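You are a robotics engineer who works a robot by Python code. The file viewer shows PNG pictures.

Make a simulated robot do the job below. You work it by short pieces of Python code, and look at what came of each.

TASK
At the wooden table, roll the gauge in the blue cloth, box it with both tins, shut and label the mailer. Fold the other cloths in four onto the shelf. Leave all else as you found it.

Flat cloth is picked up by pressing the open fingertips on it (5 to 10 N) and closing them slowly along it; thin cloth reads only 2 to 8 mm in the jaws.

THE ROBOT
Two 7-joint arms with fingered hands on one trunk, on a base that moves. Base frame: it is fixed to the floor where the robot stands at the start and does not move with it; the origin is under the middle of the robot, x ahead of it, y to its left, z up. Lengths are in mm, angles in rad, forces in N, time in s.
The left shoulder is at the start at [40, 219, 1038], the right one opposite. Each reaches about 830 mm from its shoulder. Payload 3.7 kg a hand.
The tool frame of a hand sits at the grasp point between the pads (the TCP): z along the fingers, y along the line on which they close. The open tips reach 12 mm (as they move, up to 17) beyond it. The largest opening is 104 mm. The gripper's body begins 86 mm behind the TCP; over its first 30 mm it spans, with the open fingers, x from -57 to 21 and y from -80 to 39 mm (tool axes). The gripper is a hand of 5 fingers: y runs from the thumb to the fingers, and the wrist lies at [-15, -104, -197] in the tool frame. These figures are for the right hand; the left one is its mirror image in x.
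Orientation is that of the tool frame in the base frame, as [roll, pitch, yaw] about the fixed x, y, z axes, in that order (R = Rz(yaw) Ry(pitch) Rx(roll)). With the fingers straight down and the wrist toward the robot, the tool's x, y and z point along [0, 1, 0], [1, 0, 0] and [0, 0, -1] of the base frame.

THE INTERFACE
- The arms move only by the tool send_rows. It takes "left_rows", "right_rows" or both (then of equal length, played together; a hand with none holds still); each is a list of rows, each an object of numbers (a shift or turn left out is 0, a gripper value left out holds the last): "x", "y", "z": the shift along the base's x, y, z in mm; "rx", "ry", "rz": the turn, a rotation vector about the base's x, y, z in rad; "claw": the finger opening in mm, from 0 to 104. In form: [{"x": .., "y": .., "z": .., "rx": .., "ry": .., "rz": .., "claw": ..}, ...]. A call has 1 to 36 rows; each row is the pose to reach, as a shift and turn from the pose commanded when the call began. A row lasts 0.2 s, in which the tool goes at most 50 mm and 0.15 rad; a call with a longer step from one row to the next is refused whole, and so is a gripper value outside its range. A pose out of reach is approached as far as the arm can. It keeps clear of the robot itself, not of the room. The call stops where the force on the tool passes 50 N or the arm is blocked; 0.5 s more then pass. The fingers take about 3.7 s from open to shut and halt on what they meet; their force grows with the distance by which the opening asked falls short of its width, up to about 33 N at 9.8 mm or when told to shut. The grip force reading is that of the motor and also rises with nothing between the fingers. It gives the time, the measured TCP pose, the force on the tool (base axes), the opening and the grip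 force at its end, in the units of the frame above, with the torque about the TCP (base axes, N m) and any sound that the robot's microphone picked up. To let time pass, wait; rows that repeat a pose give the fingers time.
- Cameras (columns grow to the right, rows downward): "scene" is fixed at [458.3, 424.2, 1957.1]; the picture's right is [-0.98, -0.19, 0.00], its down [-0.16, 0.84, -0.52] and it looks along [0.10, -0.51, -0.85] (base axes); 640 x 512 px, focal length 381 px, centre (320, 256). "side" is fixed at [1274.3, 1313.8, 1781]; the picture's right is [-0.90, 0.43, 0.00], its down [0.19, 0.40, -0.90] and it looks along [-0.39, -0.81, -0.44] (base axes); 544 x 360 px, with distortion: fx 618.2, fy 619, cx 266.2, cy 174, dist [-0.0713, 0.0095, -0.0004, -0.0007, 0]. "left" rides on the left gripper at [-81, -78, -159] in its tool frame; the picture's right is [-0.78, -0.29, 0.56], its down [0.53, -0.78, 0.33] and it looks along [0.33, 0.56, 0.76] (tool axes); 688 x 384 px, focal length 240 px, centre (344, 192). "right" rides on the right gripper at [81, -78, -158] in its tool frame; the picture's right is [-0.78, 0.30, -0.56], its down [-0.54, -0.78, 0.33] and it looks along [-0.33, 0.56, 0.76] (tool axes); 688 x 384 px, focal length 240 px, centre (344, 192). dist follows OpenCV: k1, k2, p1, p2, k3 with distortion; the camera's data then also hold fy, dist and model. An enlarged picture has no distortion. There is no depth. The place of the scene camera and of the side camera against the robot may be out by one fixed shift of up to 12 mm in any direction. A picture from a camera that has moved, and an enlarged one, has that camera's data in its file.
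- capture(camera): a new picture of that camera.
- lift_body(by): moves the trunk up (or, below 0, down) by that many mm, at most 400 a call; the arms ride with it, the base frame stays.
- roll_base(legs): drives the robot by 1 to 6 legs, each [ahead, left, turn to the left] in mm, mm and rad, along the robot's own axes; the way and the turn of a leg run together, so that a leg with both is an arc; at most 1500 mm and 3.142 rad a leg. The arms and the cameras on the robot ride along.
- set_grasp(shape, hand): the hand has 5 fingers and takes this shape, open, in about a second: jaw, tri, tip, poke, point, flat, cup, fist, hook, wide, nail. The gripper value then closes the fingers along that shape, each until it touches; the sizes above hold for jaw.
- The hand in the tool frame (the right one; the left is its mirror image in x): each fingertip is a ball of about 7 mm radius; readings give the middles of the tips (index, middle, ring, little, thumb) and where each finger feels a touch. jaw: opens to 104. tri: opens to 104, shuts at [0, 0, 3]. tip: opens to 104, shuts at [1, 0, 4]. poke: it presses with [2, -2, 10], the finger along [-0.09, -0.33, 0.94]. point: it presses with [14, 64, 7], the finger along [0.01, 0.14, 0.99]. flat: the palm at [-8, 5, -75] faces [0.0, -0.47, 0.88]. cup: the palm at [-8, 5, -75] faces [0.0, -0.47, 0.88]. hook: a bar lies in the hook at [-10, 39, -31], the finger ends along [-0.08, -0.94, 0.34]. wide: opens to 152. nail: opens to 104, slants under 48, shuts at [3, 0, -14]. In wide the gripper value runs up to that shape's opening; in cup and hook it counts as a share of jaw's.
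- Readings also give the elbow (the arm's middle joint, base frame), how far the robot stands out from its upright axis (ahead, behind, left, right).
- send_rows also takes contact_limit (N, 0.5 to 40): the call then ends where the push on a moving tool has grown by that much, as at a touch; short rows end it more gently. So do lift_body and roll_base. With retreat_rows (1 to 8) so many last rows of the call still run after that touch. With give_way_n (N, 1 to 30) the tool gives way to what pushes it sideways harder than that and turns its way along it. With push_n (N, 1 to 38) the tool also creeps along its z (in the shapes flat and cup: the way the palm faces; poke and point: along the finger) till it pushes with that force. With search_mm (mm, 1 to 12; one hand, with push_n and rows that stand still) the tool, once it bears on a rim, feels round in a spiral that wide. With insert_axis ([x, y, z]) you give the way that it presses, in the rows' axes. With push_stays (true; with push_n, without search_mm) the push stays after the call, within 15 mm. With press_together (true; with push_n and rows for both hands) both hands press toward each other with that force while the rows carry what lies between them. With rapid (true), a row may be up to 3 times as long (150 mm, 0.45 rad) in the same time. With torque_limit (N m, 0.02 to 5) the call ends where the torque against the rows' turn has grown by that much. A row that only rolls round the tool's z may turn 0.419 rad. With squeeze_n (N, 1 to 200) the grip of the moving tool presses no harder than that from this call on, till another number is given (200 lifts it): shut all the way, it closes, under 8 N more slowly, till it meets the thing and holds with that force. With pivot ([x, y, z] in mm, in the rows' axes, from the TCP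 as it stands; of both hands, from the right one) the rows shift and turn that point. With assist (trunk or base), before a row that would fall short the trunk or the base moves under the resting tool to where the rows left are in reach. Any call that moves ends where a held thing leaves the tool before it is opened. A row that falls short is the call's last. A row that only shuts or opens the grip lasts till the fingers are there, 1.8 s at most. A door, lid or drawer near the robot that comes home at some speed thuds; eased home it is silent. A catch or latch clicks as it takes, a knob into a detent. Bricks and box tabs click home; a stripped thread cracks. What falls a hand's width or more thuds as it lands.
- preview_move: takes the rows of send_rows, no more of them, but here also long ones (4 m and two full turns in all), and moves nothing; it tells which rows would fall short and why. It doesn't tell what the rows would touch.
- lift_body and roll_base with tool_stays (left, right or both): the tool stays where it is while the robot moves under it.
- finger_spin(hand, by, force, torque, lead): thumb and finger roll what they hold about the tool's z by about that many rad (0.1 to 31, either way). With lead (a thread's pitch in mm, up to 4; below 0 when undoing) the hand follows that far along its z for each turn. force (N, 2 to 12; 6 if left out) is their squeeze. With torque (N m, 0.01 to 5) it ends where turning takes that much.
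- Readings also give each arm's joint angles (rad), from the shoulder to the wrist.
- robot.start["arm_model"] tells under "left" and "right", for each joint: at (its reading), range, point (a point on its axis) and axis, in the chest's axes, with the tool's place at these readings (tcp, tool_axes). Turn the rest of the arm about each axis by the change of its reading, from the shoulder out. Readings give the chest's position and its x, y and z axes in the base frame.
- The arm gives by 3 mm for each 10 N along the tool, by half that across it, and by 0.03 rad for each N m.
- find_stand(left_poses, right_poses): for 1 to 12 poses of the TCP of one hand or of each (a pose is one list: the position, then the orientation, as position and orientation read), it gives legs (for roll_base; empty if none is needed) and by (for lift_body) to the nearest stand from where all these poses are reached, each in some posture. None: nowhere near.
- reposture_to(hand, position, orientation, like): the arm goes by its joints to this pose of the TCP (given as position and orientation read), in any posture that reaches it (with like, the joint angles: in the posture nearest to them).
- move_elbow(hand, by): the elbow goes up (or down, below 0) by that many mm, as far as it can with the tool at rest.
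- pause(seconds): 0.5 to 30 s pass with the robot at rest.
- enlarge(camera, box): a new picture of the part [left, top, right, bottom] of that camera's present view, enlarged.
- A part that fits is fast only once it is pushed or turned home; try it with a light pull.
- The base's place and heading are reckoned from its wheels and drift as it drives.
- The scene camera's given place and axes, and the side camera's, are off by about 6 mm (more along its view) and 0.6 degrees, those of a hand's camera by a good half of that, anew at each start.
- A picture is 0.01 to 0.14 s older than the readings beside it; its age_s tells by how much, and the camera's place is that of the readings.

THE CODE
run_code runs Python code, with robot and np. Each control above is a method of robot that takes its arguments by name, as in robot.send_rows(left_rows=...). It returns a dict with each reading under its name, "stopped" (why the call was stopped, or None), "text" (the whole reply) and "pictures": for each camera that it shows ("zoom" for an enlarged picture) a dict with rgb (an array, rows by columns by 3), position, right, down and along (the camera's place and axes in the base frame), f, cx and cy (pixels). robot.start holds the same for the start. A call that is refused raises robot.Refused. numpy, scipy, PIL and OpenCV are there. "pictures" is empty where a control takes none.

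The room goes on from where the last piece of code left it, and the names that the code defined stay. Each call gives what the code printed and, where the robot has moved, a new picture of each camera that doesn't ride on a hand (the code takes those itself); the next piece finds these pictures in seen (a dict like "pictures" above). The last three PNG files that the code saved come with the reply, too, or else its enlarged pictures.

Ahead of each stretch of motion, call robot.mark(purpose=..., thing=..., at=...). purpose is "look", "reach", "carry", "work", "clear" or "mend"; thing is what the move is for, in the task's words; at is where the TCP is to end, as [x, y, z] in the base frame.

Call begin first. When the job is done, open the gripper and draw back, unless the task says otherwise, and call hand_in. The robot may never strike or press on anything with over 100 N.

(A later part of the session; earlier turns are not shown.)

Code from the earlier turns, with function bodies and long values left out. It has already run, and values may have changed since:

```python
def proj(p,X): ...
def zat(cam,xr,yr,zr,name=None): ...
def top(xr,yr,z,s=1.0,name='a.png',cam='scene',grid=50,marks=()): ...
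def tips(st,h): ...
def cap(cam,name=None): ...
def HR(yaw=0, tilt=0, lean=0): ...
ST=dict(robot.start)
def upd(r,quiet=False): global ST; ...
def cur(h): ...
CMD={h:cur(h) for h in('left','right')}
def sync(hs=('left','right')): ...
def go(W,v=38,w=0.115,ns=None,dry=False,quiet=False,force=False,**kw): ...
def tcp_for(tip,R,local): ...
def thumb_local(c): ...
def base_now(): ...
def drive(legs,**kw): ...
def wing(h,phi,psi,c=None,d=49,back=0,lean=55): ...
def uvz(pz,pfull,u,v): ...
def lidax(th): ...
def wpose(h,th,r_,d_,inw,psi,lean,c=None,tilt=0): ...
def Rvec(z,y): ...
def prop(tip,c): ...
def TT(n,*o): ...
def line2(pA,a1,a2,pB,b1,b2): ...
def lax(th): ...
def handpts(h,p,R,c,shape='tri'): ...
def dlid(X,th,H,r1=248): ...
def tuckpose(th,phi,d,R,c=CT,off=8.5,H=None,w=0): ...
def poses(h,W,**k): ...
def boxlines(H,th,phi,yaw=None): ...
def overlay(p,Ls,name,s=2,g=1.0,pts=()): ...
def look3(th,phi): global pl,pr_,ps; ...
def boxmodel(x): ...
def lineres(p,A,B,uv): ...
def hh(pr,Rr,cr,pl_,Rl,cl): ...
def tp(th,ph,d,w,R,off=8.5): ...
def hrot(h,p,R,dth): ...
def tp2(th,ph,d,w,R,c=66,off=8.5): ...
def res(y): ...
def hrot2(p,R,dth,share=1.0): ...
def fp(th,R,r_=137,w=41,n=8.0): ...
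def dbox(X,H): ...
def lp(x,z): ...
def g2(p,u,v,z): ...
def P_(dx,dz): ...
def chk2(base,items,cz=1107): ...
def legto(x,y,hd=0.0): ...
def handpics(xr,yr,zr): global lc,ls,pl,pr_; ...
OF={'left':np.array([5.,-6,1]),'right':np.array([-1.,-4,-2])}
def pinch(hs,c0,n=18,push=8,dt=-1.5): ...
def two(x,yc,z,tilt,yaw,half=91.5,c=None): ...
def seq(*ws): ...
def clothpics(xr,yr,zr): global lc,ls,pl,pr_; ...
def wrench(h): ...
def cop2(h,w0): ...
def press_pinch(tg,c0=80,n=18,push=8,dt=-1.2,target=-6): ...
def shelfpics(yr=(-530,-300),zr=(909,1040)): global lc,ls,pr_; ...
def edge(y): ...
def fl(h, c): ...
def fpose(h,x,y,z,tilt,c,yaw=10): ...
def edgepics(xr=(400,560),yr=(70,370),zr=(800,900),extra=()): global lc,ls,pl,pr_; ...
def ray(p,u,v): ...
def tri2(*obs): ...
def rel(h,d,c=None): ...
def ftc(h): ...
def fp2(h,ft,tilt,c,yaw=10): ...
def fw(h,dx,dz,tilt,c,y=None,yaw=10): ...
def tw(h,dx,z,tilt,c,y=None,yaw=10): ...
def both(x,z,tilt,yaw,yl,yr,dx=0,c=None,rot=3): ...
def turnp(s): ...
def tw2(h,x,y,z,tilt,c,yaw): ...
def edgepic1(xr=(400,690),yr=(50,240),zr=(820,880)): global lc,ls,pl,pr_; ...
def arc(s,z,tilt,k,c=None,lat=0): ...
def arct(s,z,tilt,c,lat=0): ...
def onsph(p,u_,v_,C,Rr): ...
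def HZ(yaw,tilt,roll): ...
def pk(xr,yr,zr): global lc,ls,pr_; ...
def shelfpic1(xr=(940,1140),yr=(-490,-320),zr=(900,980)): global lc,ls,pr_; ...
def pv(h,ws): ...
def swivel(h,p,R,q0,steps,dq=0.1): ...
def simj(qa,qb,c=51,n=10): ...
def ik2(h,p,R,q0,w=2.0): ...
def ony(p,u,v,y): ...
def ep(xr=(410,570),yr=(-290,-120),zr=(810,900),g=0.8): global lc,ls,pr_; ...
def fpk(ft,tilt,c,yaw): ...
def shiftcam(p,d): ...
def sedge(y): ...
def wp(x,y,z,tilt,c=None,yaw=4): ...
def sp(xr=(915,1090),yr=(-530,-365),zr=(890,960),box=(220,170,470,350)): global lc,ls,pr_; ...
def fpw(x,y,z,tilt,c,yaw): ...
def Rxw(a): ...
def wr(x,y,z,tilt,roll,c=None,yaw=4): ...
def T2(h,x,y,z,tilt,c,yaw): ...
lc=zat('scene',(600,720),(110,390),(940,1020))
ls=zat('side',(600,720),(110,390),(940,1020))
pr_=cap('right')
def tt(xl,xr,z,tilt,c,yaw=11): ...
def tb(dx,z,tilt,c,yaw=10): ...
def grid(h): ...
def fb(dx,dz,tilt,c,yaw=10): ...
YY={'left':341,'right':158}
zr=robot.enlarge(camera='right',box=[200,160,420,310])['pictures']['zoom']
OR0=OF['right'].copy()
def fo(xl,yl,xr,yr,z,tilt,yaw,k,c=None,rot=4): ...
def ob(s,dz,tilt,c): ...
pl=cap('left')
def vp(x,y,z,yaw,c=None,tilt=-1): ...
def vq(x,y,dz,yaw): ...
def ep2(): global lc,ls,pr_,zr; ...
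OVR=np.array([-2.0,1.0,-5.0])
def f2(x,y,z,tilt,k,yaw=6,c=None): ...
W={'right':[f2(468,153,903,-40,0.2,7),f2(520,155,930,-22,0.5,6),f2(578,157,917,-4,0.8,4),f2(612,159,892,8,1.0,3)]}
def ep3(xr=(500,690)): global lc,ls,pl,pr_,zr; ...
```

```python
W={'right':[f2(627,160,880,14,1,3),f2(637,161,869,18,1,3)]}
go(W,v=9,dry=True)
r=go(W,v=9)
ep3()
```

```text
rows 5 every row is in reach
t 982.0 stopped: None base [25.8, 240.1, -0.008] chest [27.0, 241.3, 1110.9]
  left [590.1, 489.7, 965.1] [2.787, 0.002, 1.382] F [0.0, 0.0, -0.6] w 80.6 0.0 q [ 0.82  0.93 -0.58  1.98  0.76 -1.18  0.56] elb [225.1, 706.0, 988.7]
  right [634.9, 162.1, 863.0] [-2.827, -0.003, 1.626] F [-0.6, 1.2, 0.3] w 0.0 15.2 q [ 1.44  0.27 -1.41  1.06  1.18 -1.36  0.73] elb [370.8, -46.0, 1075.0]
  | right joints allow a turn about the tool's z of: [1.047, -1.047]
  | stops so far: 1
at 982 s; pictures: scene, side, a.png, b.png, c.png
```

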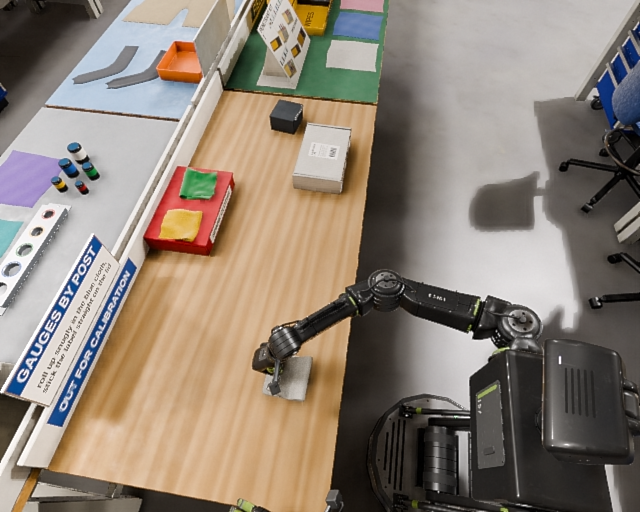

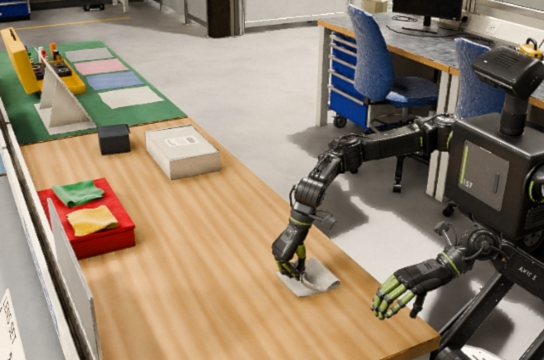

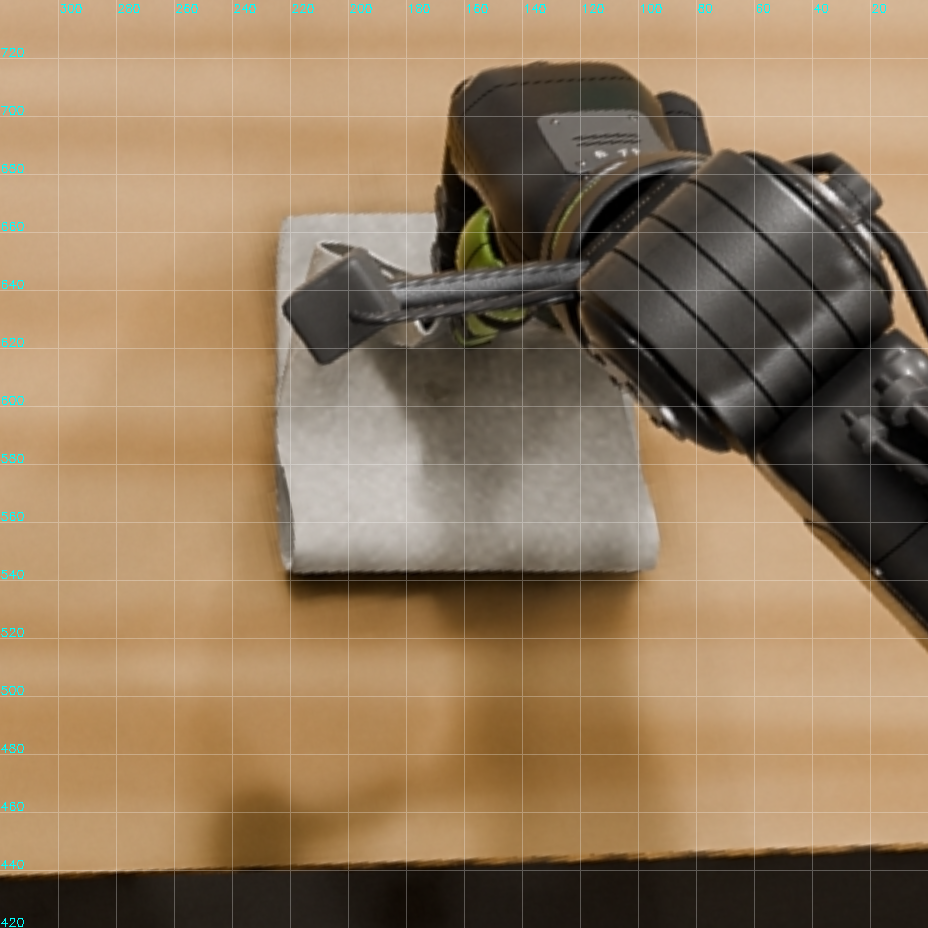

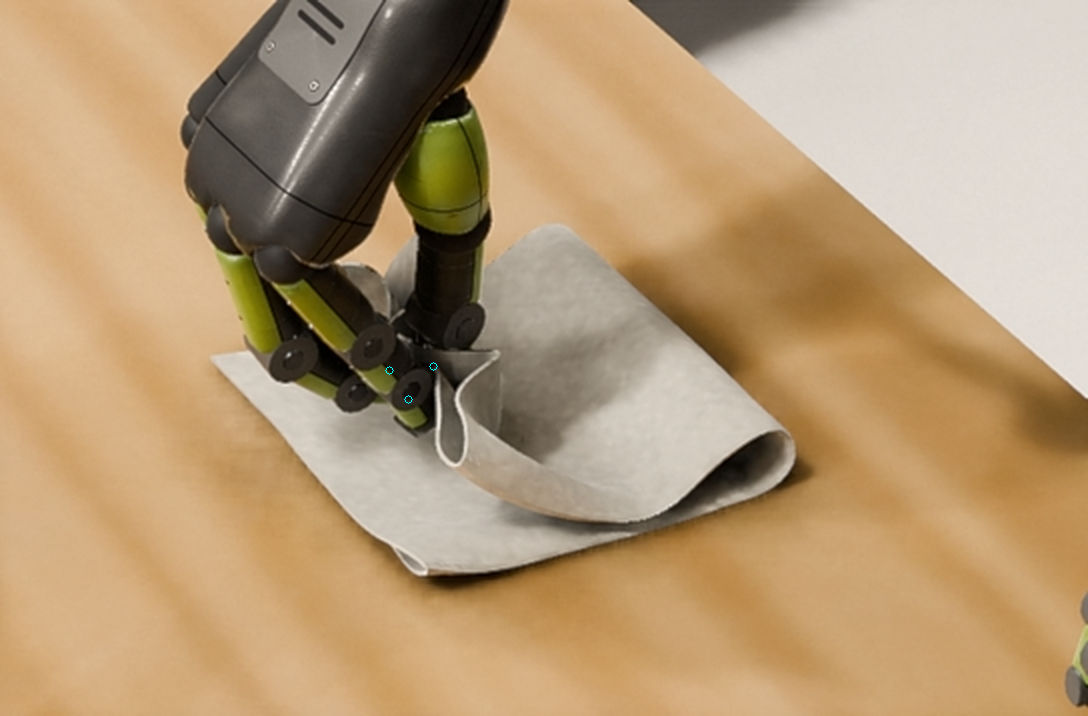

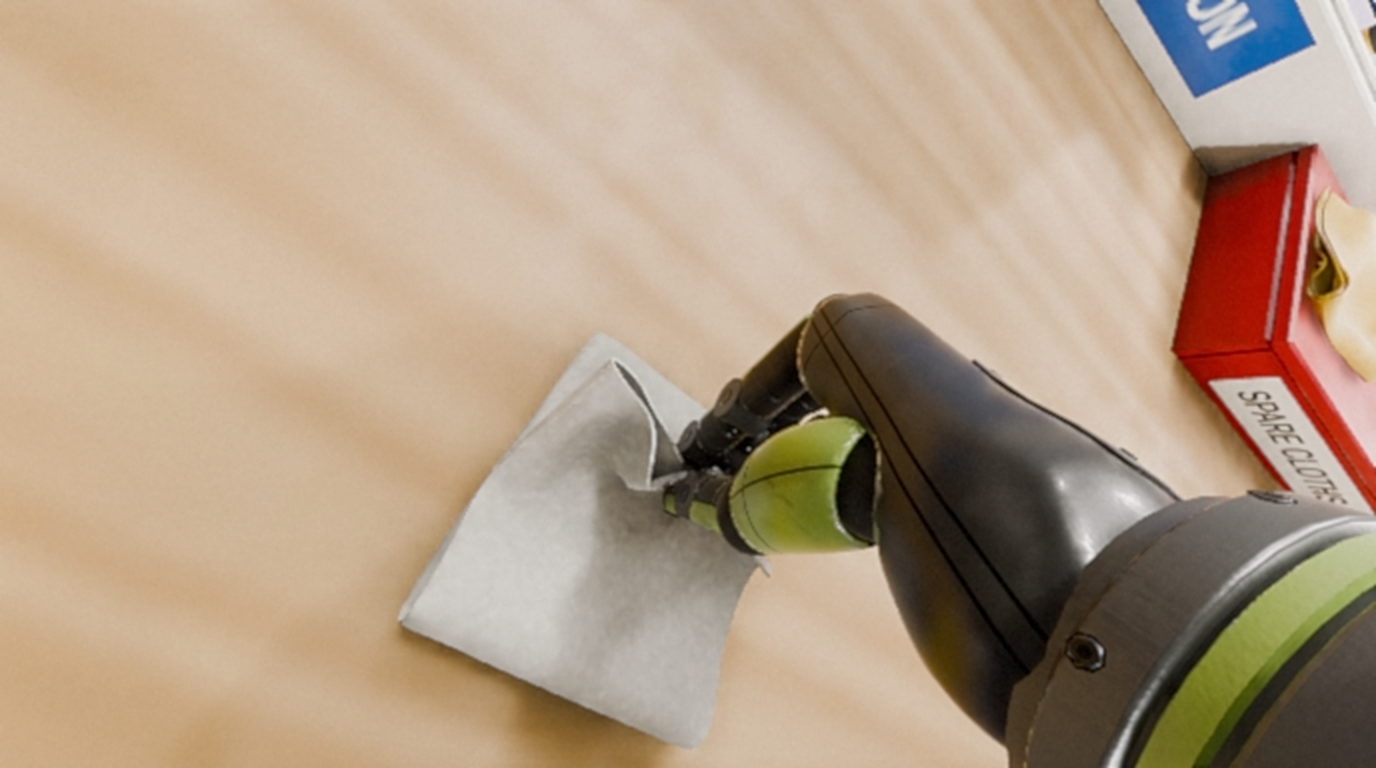

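```python
sc=zat('scene',(580,690),(100,230),(845,890));overlay(sc,[],'a.png',g=0.8,pts=tips(ST,'right')[[0,1,4]]-OF['right'])
prs=shiftcam(pr_,OF['right'])
print('crease',tri2((ls,498,352),(prs,631,488)))
print('corner',tri2((ls,452,466),(prs,614,359)))
print('far corner fold side',tri2((ls,420,572),(prs,600,335)))
print('fold corner',tri2((ls,790,445),(prs,402,618)))
print(tips(ST,'right')-OF['right'])
pl=cap('left');X=np.array([620,160,860.]);c=proj(pl,X);print(c)
z1=robot.enlarge(camera='left',box=[int(max(0,c[0]-90)),max(0,int(c[1]-55)),min(688,int(c[0]+70)),int(c[1]+45)])['pictures']['zoom'];overlay(z1,[],'b.png',g=0.8)
```

```text
crease (array([620.15, 186.18, 885.16]), [1.8, 1.8])
corner (array([653.17, 215.58, 876.26]), [0.6, 0.6])
far corner fold side (array([665.66, 221.39, 848.06]), [0.7, 0.7])
fold corner (array([545.83, 220.98, 853.71]), [1.1, 1.1])
[[639.88 166.29 863.17]
 [637.34 149.92 862.24]
 [637.19 132.37 867.18]
 [645.22 118.66 878.13]
 [628.01 159.31 866.6 ]]
[683.6   44.71]
at 982 s; pictures: a.png, b.png
```

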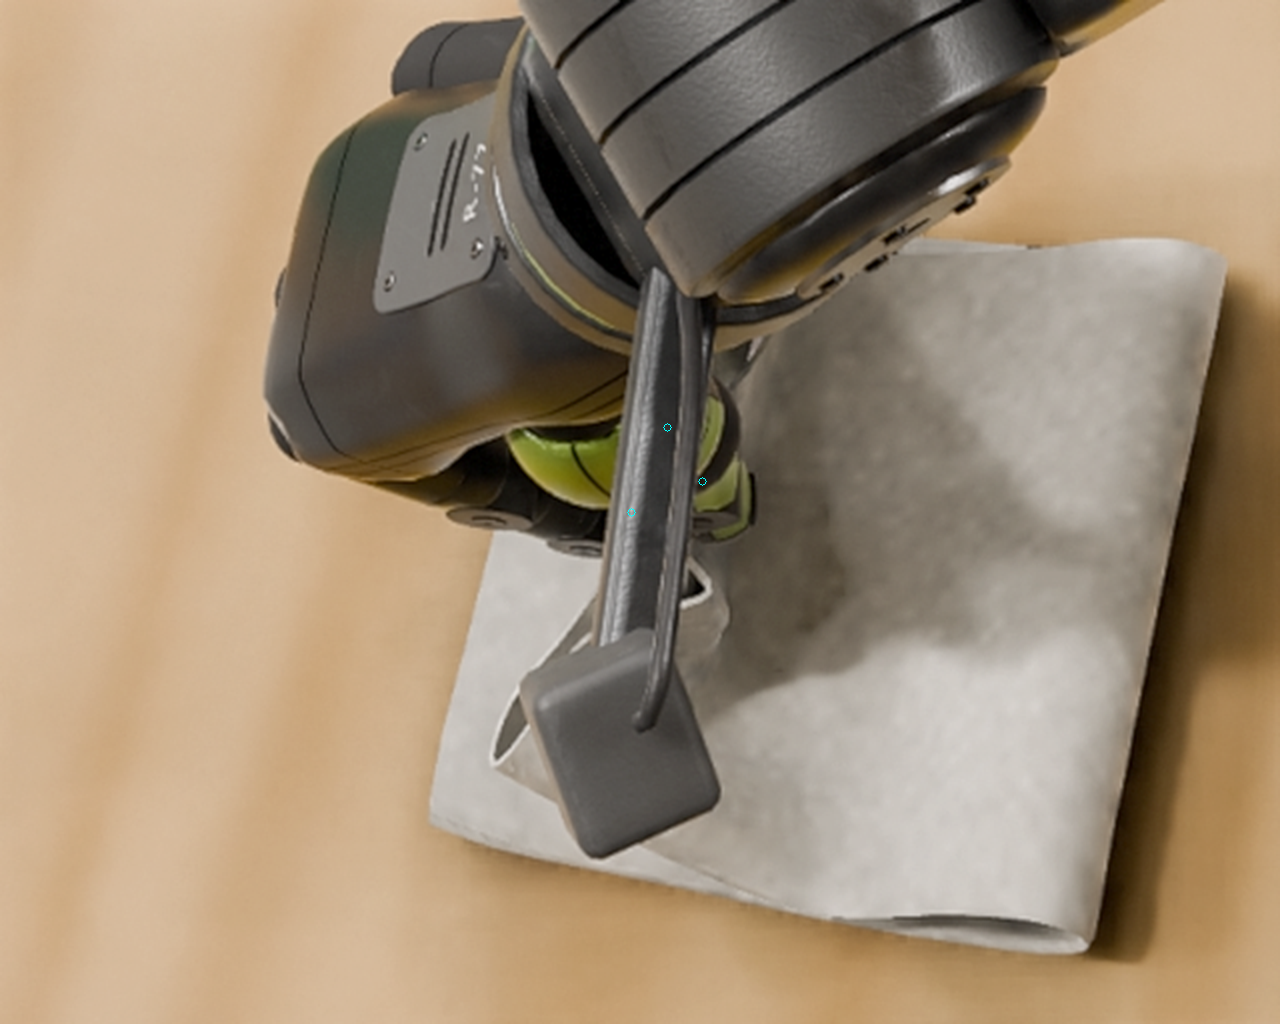

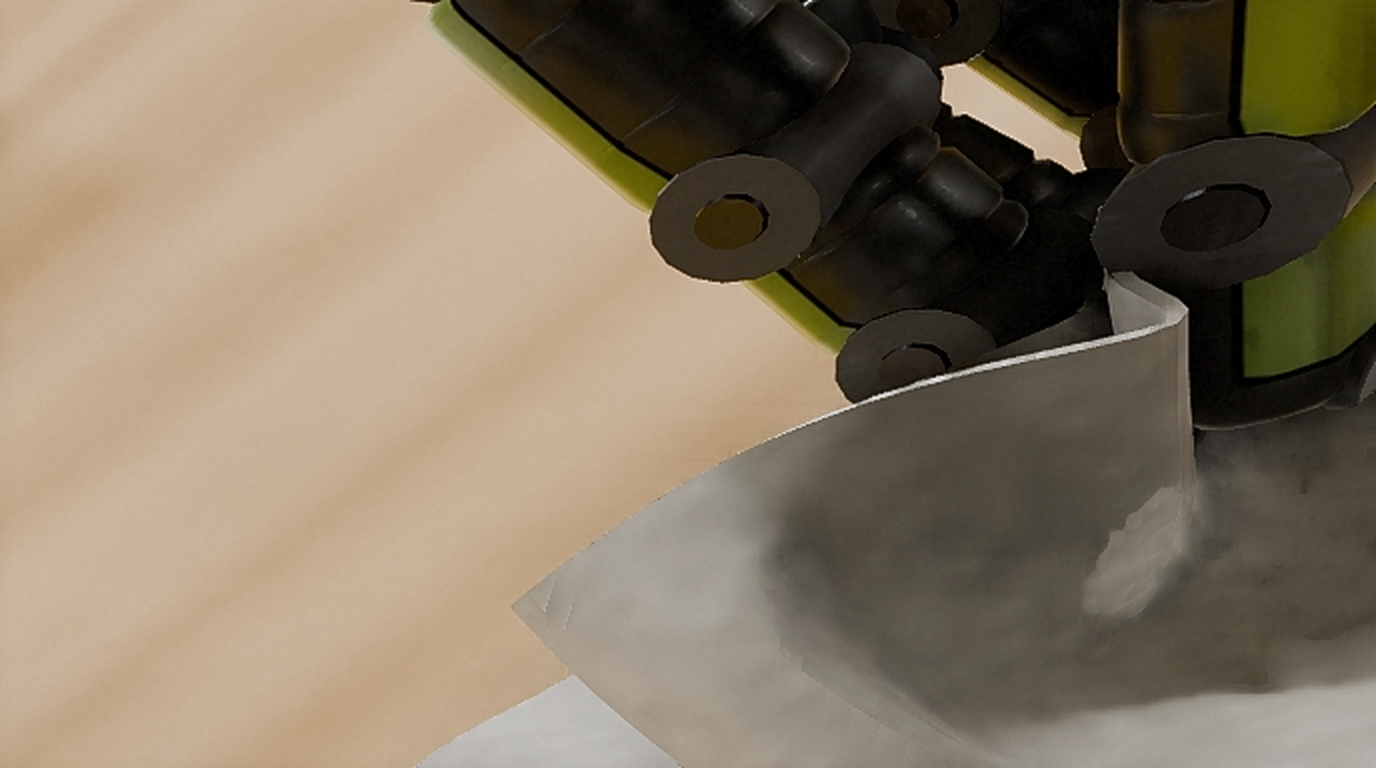

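```python
T=CMD['right'][0]+CMD['right'][1]@thumb_local(0)
def o2(s,lat,dz,tilt,c):
    R=HR(3,tilt);return (tcp_for(T+[s,lat,dz],R,thumb_local(c)),R,c)
robot.mark(purpose="work",thing="white cloth",at=[float(v) for v in o2(26,-8,2,0,62)[0]])
r=go({'right':[o2(4,0,-1,18,0),o2(5,0,1,12,22),o2(8,-1,2,5,46),o2(18,-4,1,1,60),o2(26,-8,2,0,62)]},v=8,ns=[1,4,4,3,1])
ep3()
```

```text
t 985.0 stopped: None base [25.8, 240.1, -0.008] chest [27.2, 241.3, 1111.4]
  left [590.4, 489.8, 964.9] [2.789, 0.002, 1.381] F [0.1, -0.2, -0.6] w 80.6 0.1 q [ 0.82  0.93 -0.58  1.98  0.76 -1.18  0.56] elb [225.1, 706.0, 988.7]
  right [692.1, 155.6, 867.5] [-3.136, -0.003, 1.625] F [-0.4, 1.0, 0.0] w 60.5 0.0 q [ 1.43  0.31 -1.46  1.12  0.96 -1.11  0.85] elb [366.8, -61.0, 1070.0]
  | right joints allow a turn about the tool's z of: [1.047, -1.047]
  | stops so far: 1
at 985 s; pictures: scene, side, a.png, b.png, c.png
```

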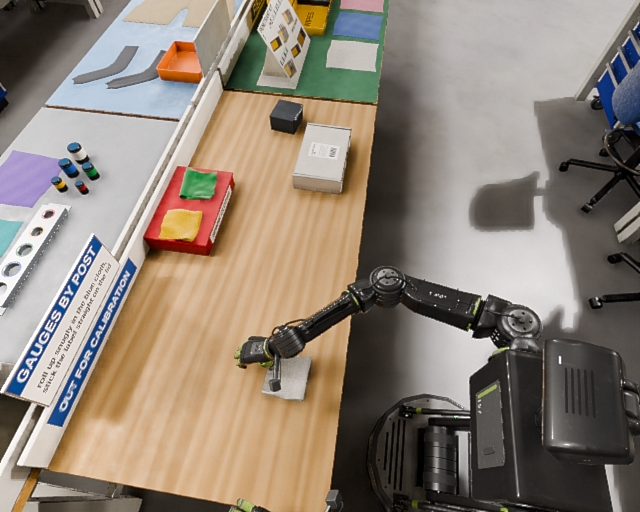

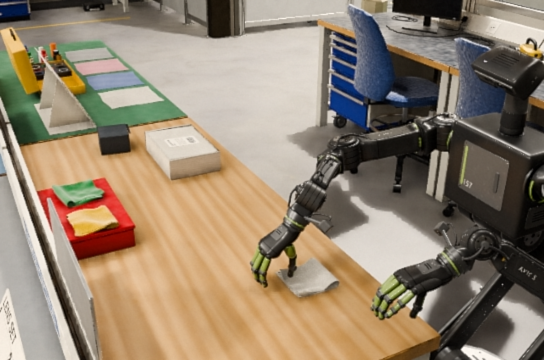

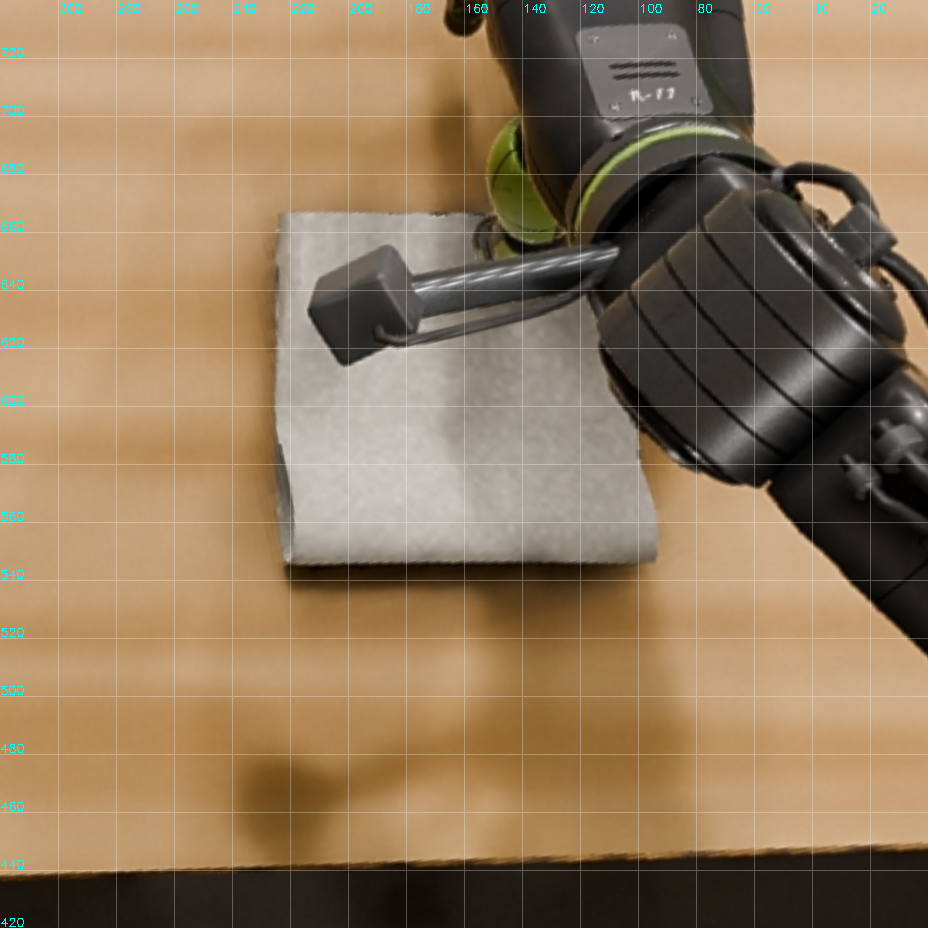

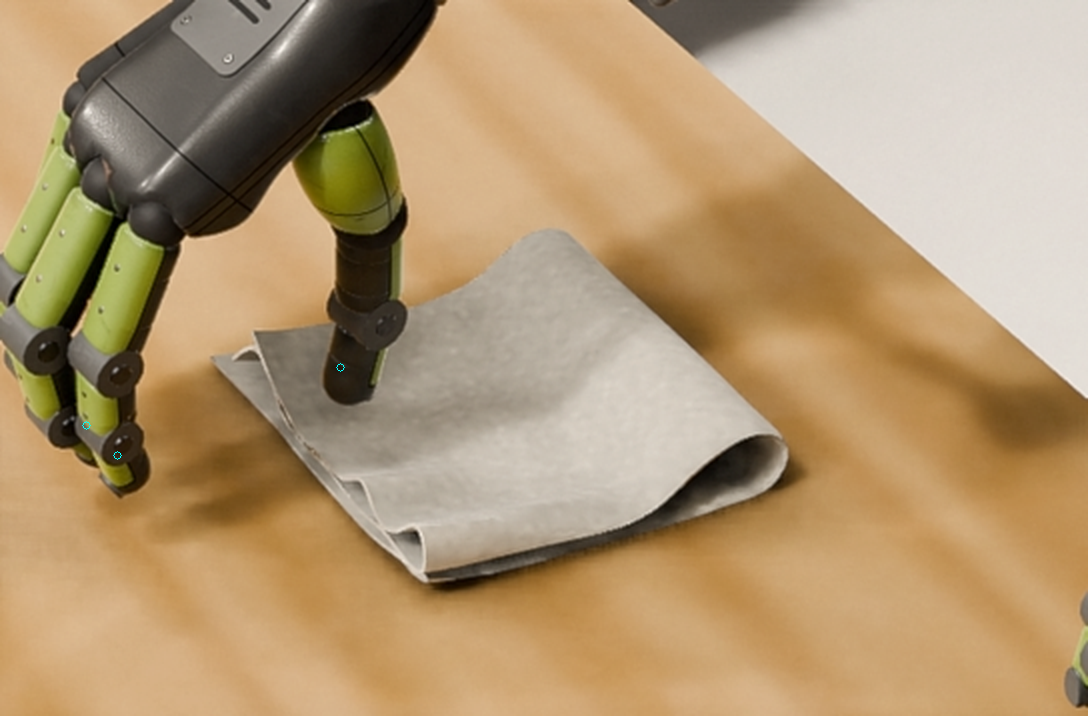

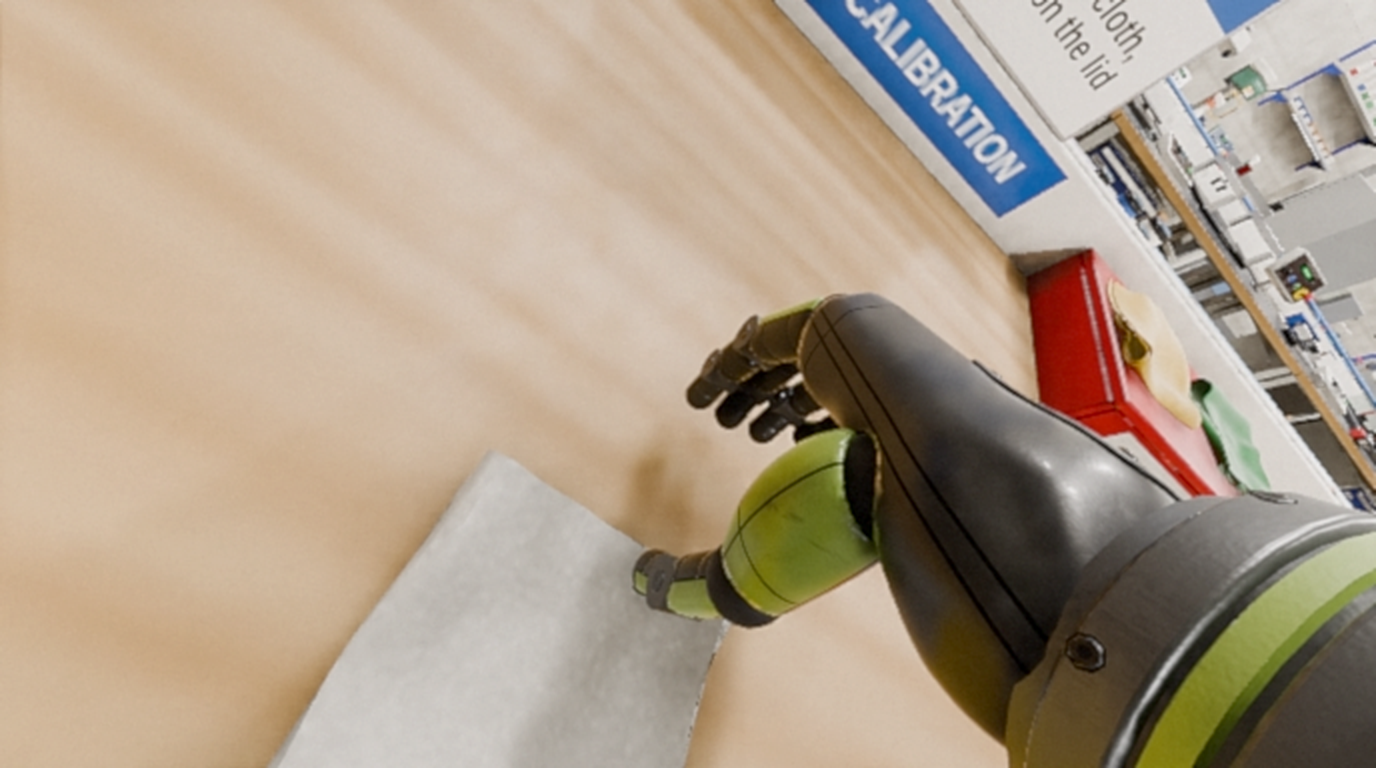

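```python
W={'right':[vp(684,152,888,12,62,-1),vp(645,156,892,52,62),vp(619,159,876,90,62),vp(618,159,862,90,62)]}
pv('right',[(w[0],w[1]) for w in W['right']]+[vp(610,140,856,60)[:2],vp(595,115,856,20)[:2],vp(580,95,856,-20)[:2],vp(560,80,856,-60)[:2],vp(520,70,856,-88)[:2],vp(470,70,856,-88)[:2]])
go(W,v=[25,30,20,7],dry=True)
```

```text
every row is in reach
right fingertips at the last pose, as now bent (base frame): [[476.0, 34.0, 847.0], [459.0, 33.0, 847.0], [442.0, 32.0, 850.0], [427.0, 30.0, 863.0], [467.0, 110.0, 847.0]]
rows 18 every row is in reach
at 985 s; pictures: scene, side
```

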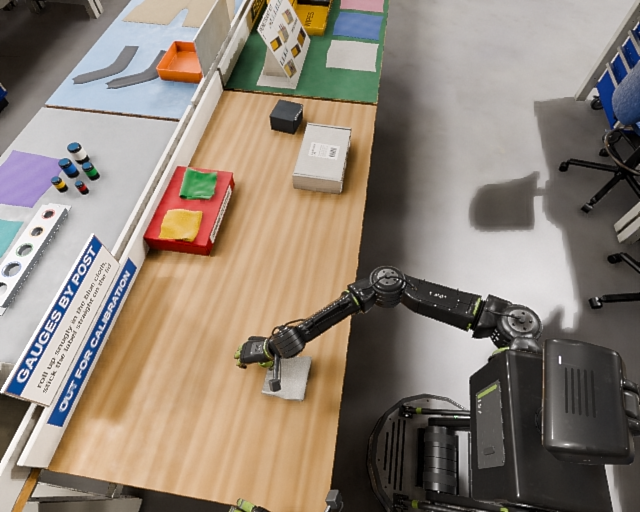

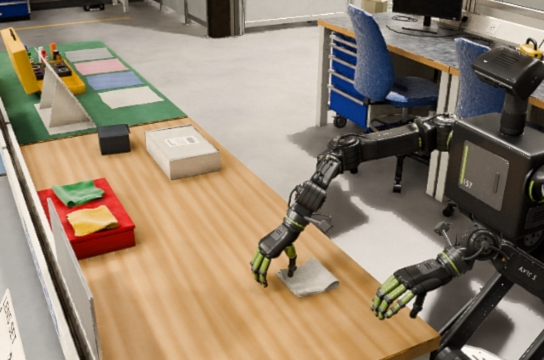

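```python
W['right'][-1]=vp(618,159,859,90,62)
robot.mark(purpose="reach",thing="white cloth",at=[616,160,851])
r=go(W,v=[25,30,20,8],w=0.13,quiet=True)
r=upd(robot.send_rows(right_rows=[{'z':-1.5},{'z':-2.5},{'z':-2.5},{'z':-2.5},{'z':-2.5}],push_n=3.5));sync(['right'])
print(tips(ST,'right')-OF['right'])
ep3()
```

```text
t 989.9 stopped: None base [25.8, 240.1, -0.008] chest [26.6, 241.4, 1112.1]
  left [590.1, 489.8, 965.0] [2.789, 0.002, 1.381] F [0.2, -0.1, -0.5] w 80.6 0.1 q [ 0.82  0.93 -0.58  1.98  0.76 -1.17  0.56] elb [225.0, 705.1, 989.0]
  right [616.5, 159.9, 852.4] [3.126, -0.003, 3.14] F [-1.3, 1.1, 4.1] w 60.8 0.1 q [ 1.33  0.33 -1.23  0.86  1.83 -1.32 -1.16] elb [361.1, -65.0, 1045.1]
  | left_mean force: [0.16, -0.05, -0.5]
  | right_mean force: [-1.22, 1.0, 3.99]
  | right joints allow a turn about the tool's z of: [3.316, -0.349]
  | stops so far: 1
[[612.65 197.37 854.12]
 [629.95 196.64 854.05]
 [646.96 197.17 856.61]
 [661.7  198.74 869.69]
 [618.83 119.55 853.78]]
at 990 s; pictures: scene, side, a.png, b.png, c.png
```

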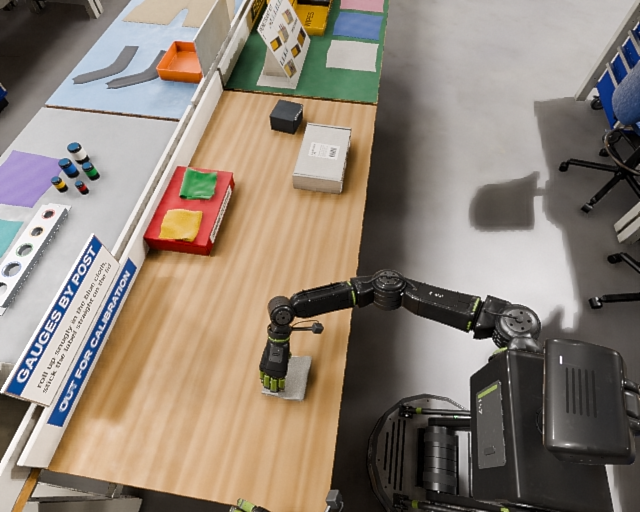

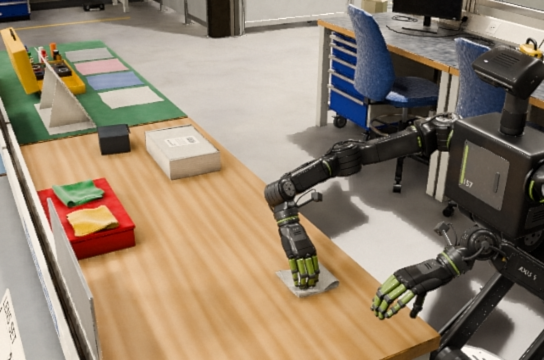

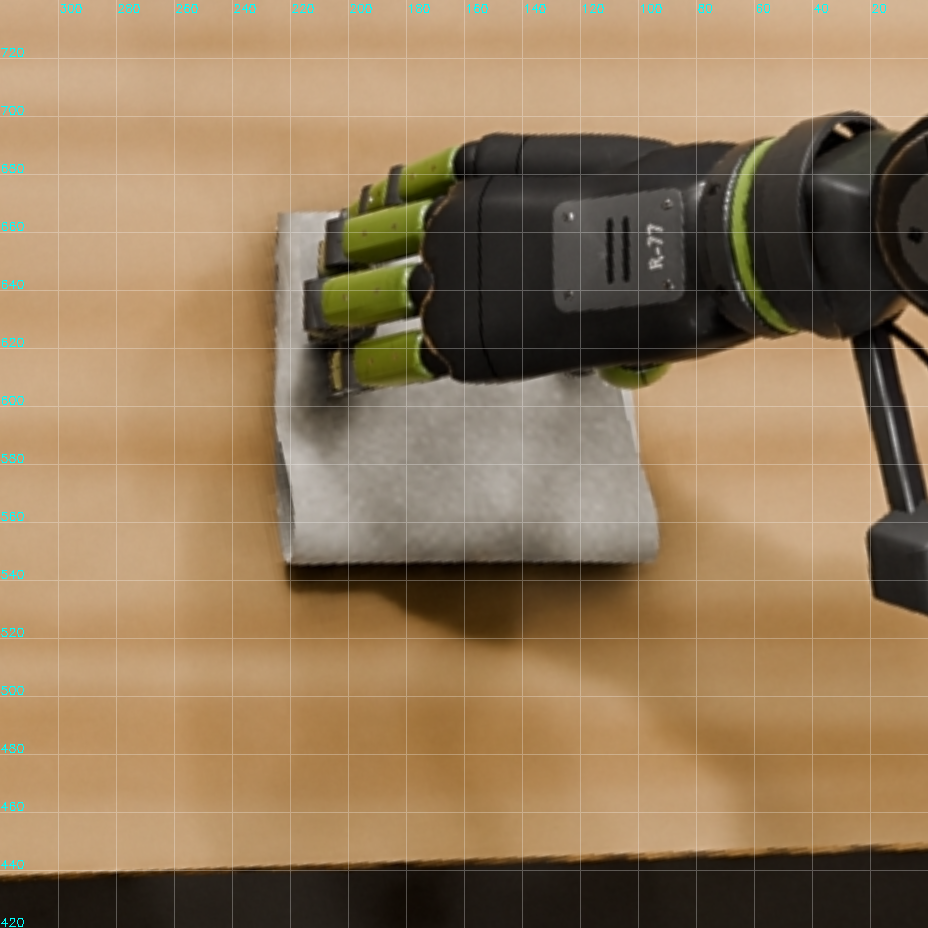

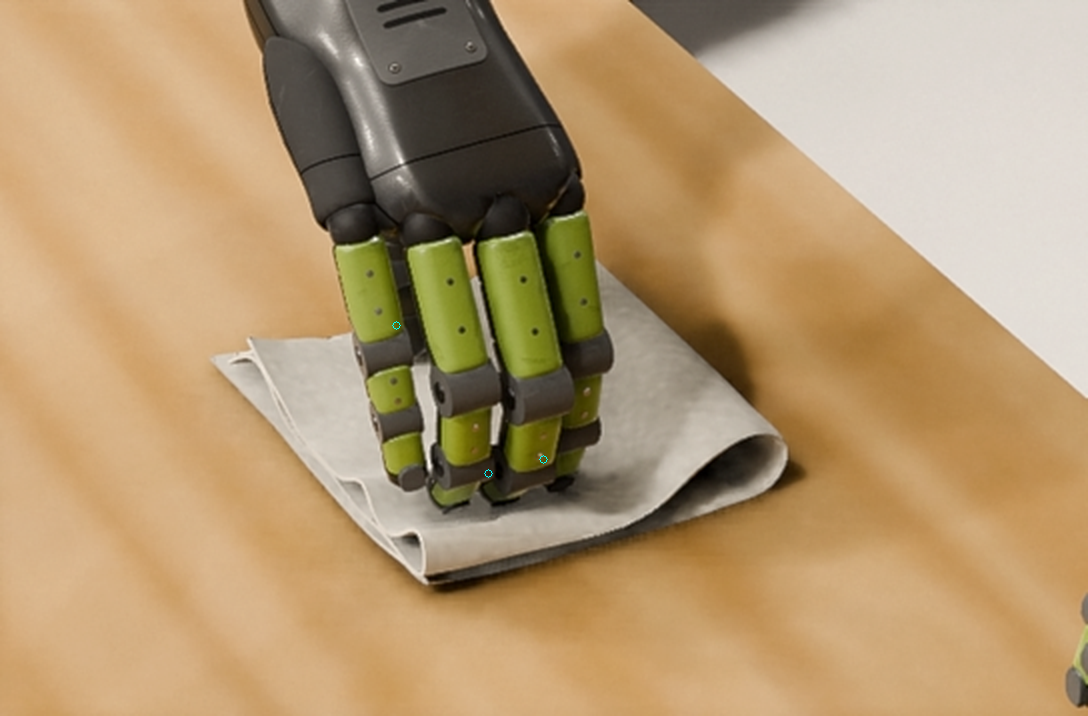

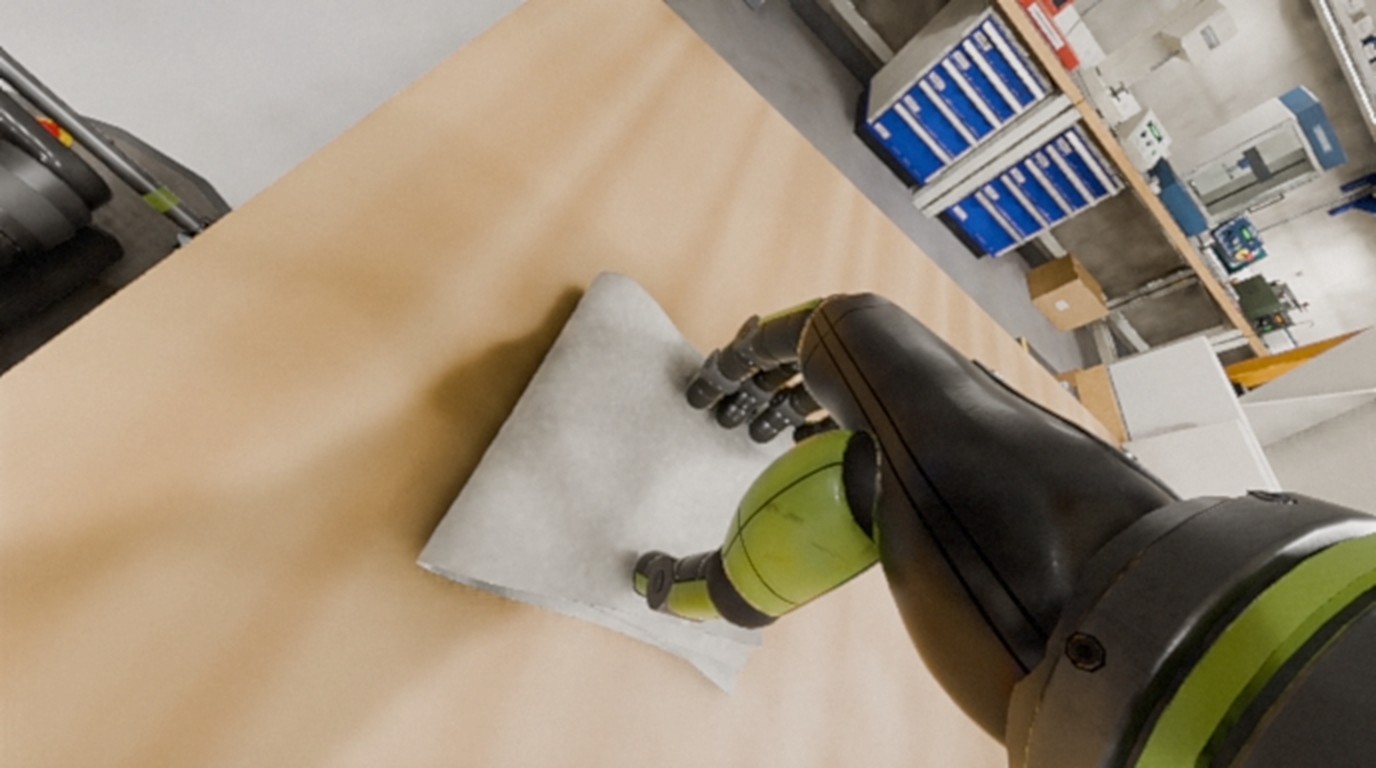

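```python
z0=CMD['right'][0][2]
robot.mark(purpose="work",thing="white cloth",at=[470,70,853])
r=go({'right':[vq(613,152,0,80),vq(600,125,0,40),vq(585,100,0.3,0)]},v=9,w=0.095,push_n=3.5)
ep3((470,680))
```

```text
t 993.9 stopped: None base [25.8, 240.1, -0.008] chest [26.5, 240.9, 1112.1]
  left [590.4, 489.4, 964.9] [2.789, 0.002, 1.381] F [0.1, -0.1, -0.3] w 80.6 0.0 q [ 0.82  0.93 -0.58  1.98  0.76 -1.17  0.56] elb [225.0, 705.1, 989.0]
  right [585.2, 99.8, 852.0] [3.124, -0.002, 1.573] F [-0.1, 0.7, 2.8] w 61.6 0.0 q [ 1.24  0.65 -1.33  1.75  0.74 -1.32  1.09] elb [311.0, -159.1, 1030.9]
  | right joints allow a turn about the tool's z of: [2.443, -2.443]
  | stops so far: 1
at 994 s; pictures: scene, side, a.png, b.png, c.png
```

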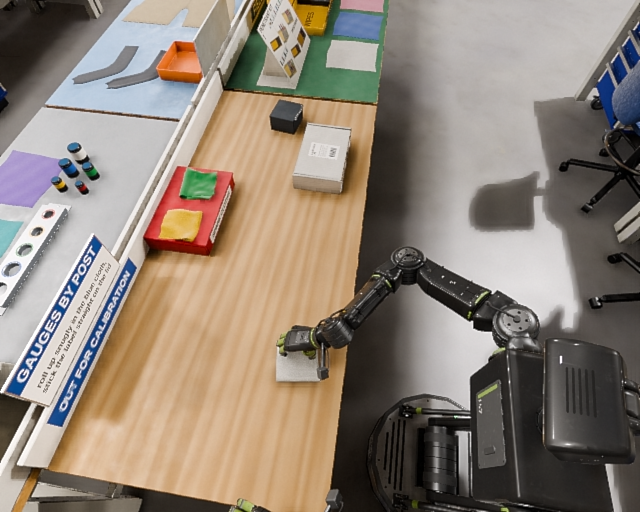

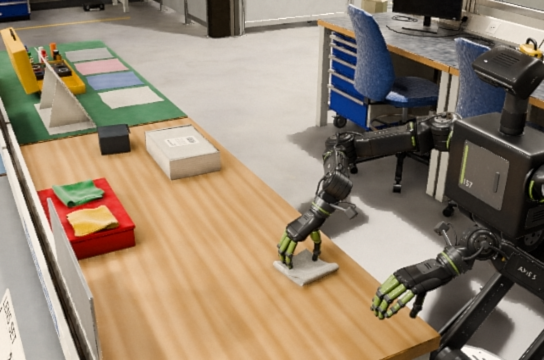

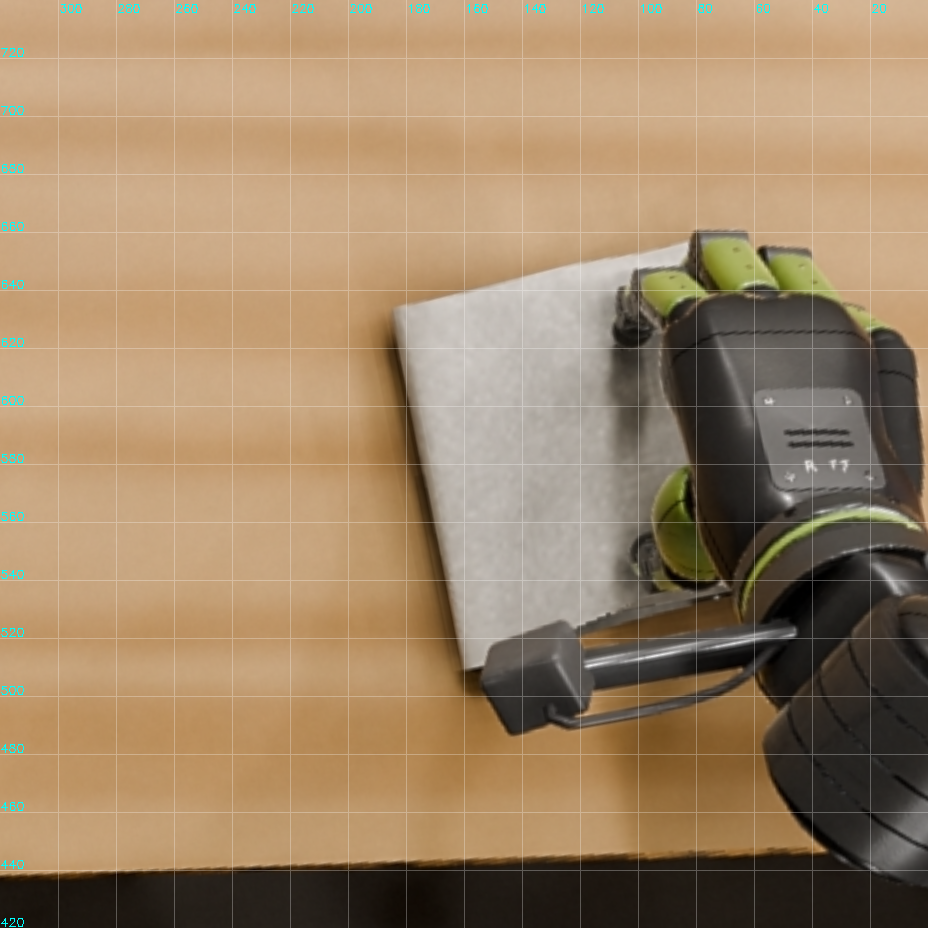

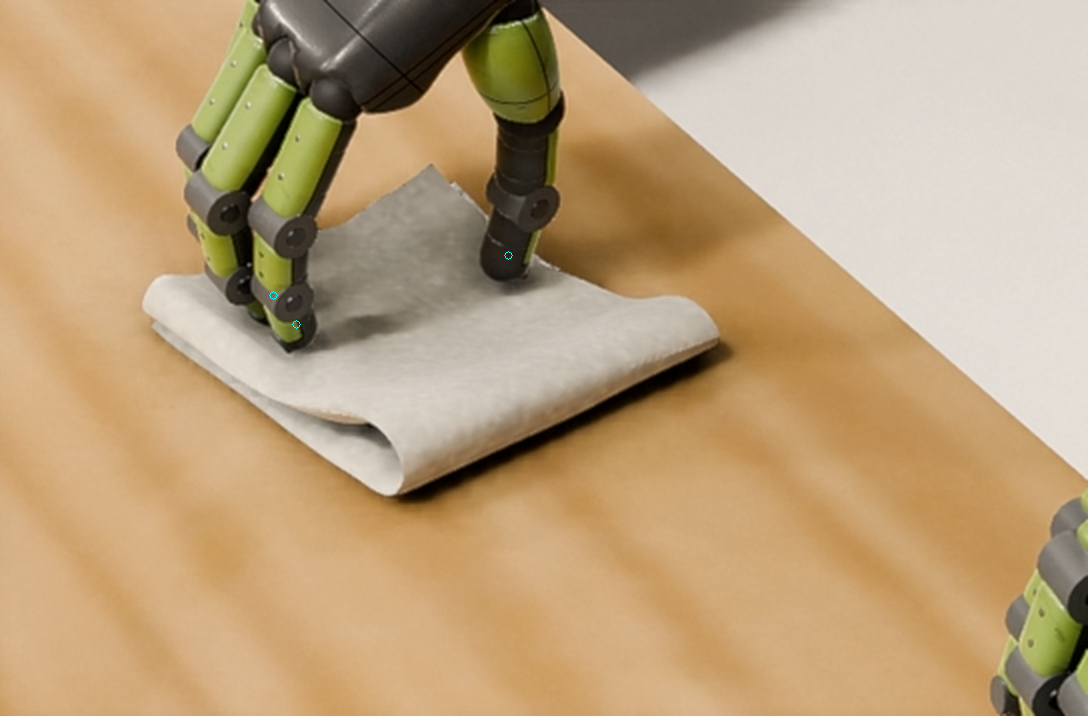

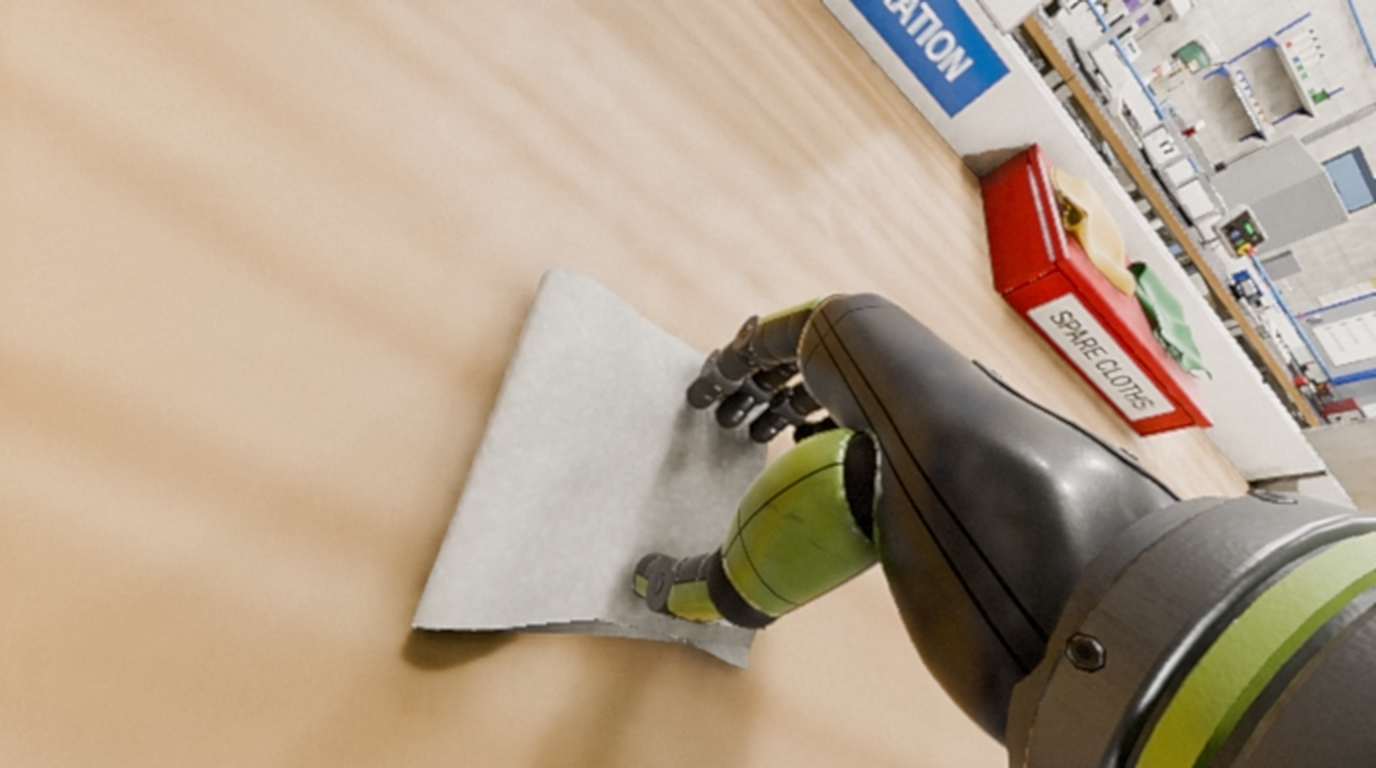

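```python
def vq(x,y,dz,yaw,t=-1): return (np.array([x,y,z0+dz],float),HR(yaw,t),None)
Wt={'right':[vq(583,98,-0.6,-6,-2),vq(565,85,-0.6,-50,-2),vq(535,72,-0.6,-90,-2),vq(512,68,-0.6,-100,-2)]}
go(Wt,v=9,w=0.09,dry=True)
r=go(Wt,v=9,w=0.09,push_n=4.5)
def ep4(y0=70):
    global lc,ls,pr_
    P=tips(ST,'right')[[0,1,4]]-OF['right']
    lc=top((380,660),(y0-150,y0+150),846,3.0,'a.png',grid=20)
    ls=zat('side',(410,600),(y0-80,y0+80),(830,890));overlay(ls,[],'b.png',pts=P,g=0.9)
    pr_=cap('right');overlay(pr_,[],'c.png',g=0.8)
ep4()
```

```text
rows 22 every row is in reach
t 998.9 stopped: None base [25.8, 240.1, -0.008] chest [26.4, 241.9, 1112.1]
  left [590.3, 490.1, 964.9] [2.789, 0.002, 1.381] F [0.1, -0.1, -0.5] w 80.6 0.0 q [ 0.82  0.93 -0.58  1.98  0.76 -1.18  0.56] elb [225.0, 705.1, 989.0]
  right [511.6, 68.6, 852.6] [3.11, -0.003, -0.176] F [-0.4, 1.8, 4.0] w 45.1 4.4 q [ 1.56  0.34 -1.77  1.45  1.38 -2.02  2.83] elb [367.0, -69.0, 1105.9]
  | right joints allow a turn about the tool's z of: [0.175, -2.443]
  | stops so far: 1
at 1000 s; pictures: scene, side, a.png, b.png, c.png
```

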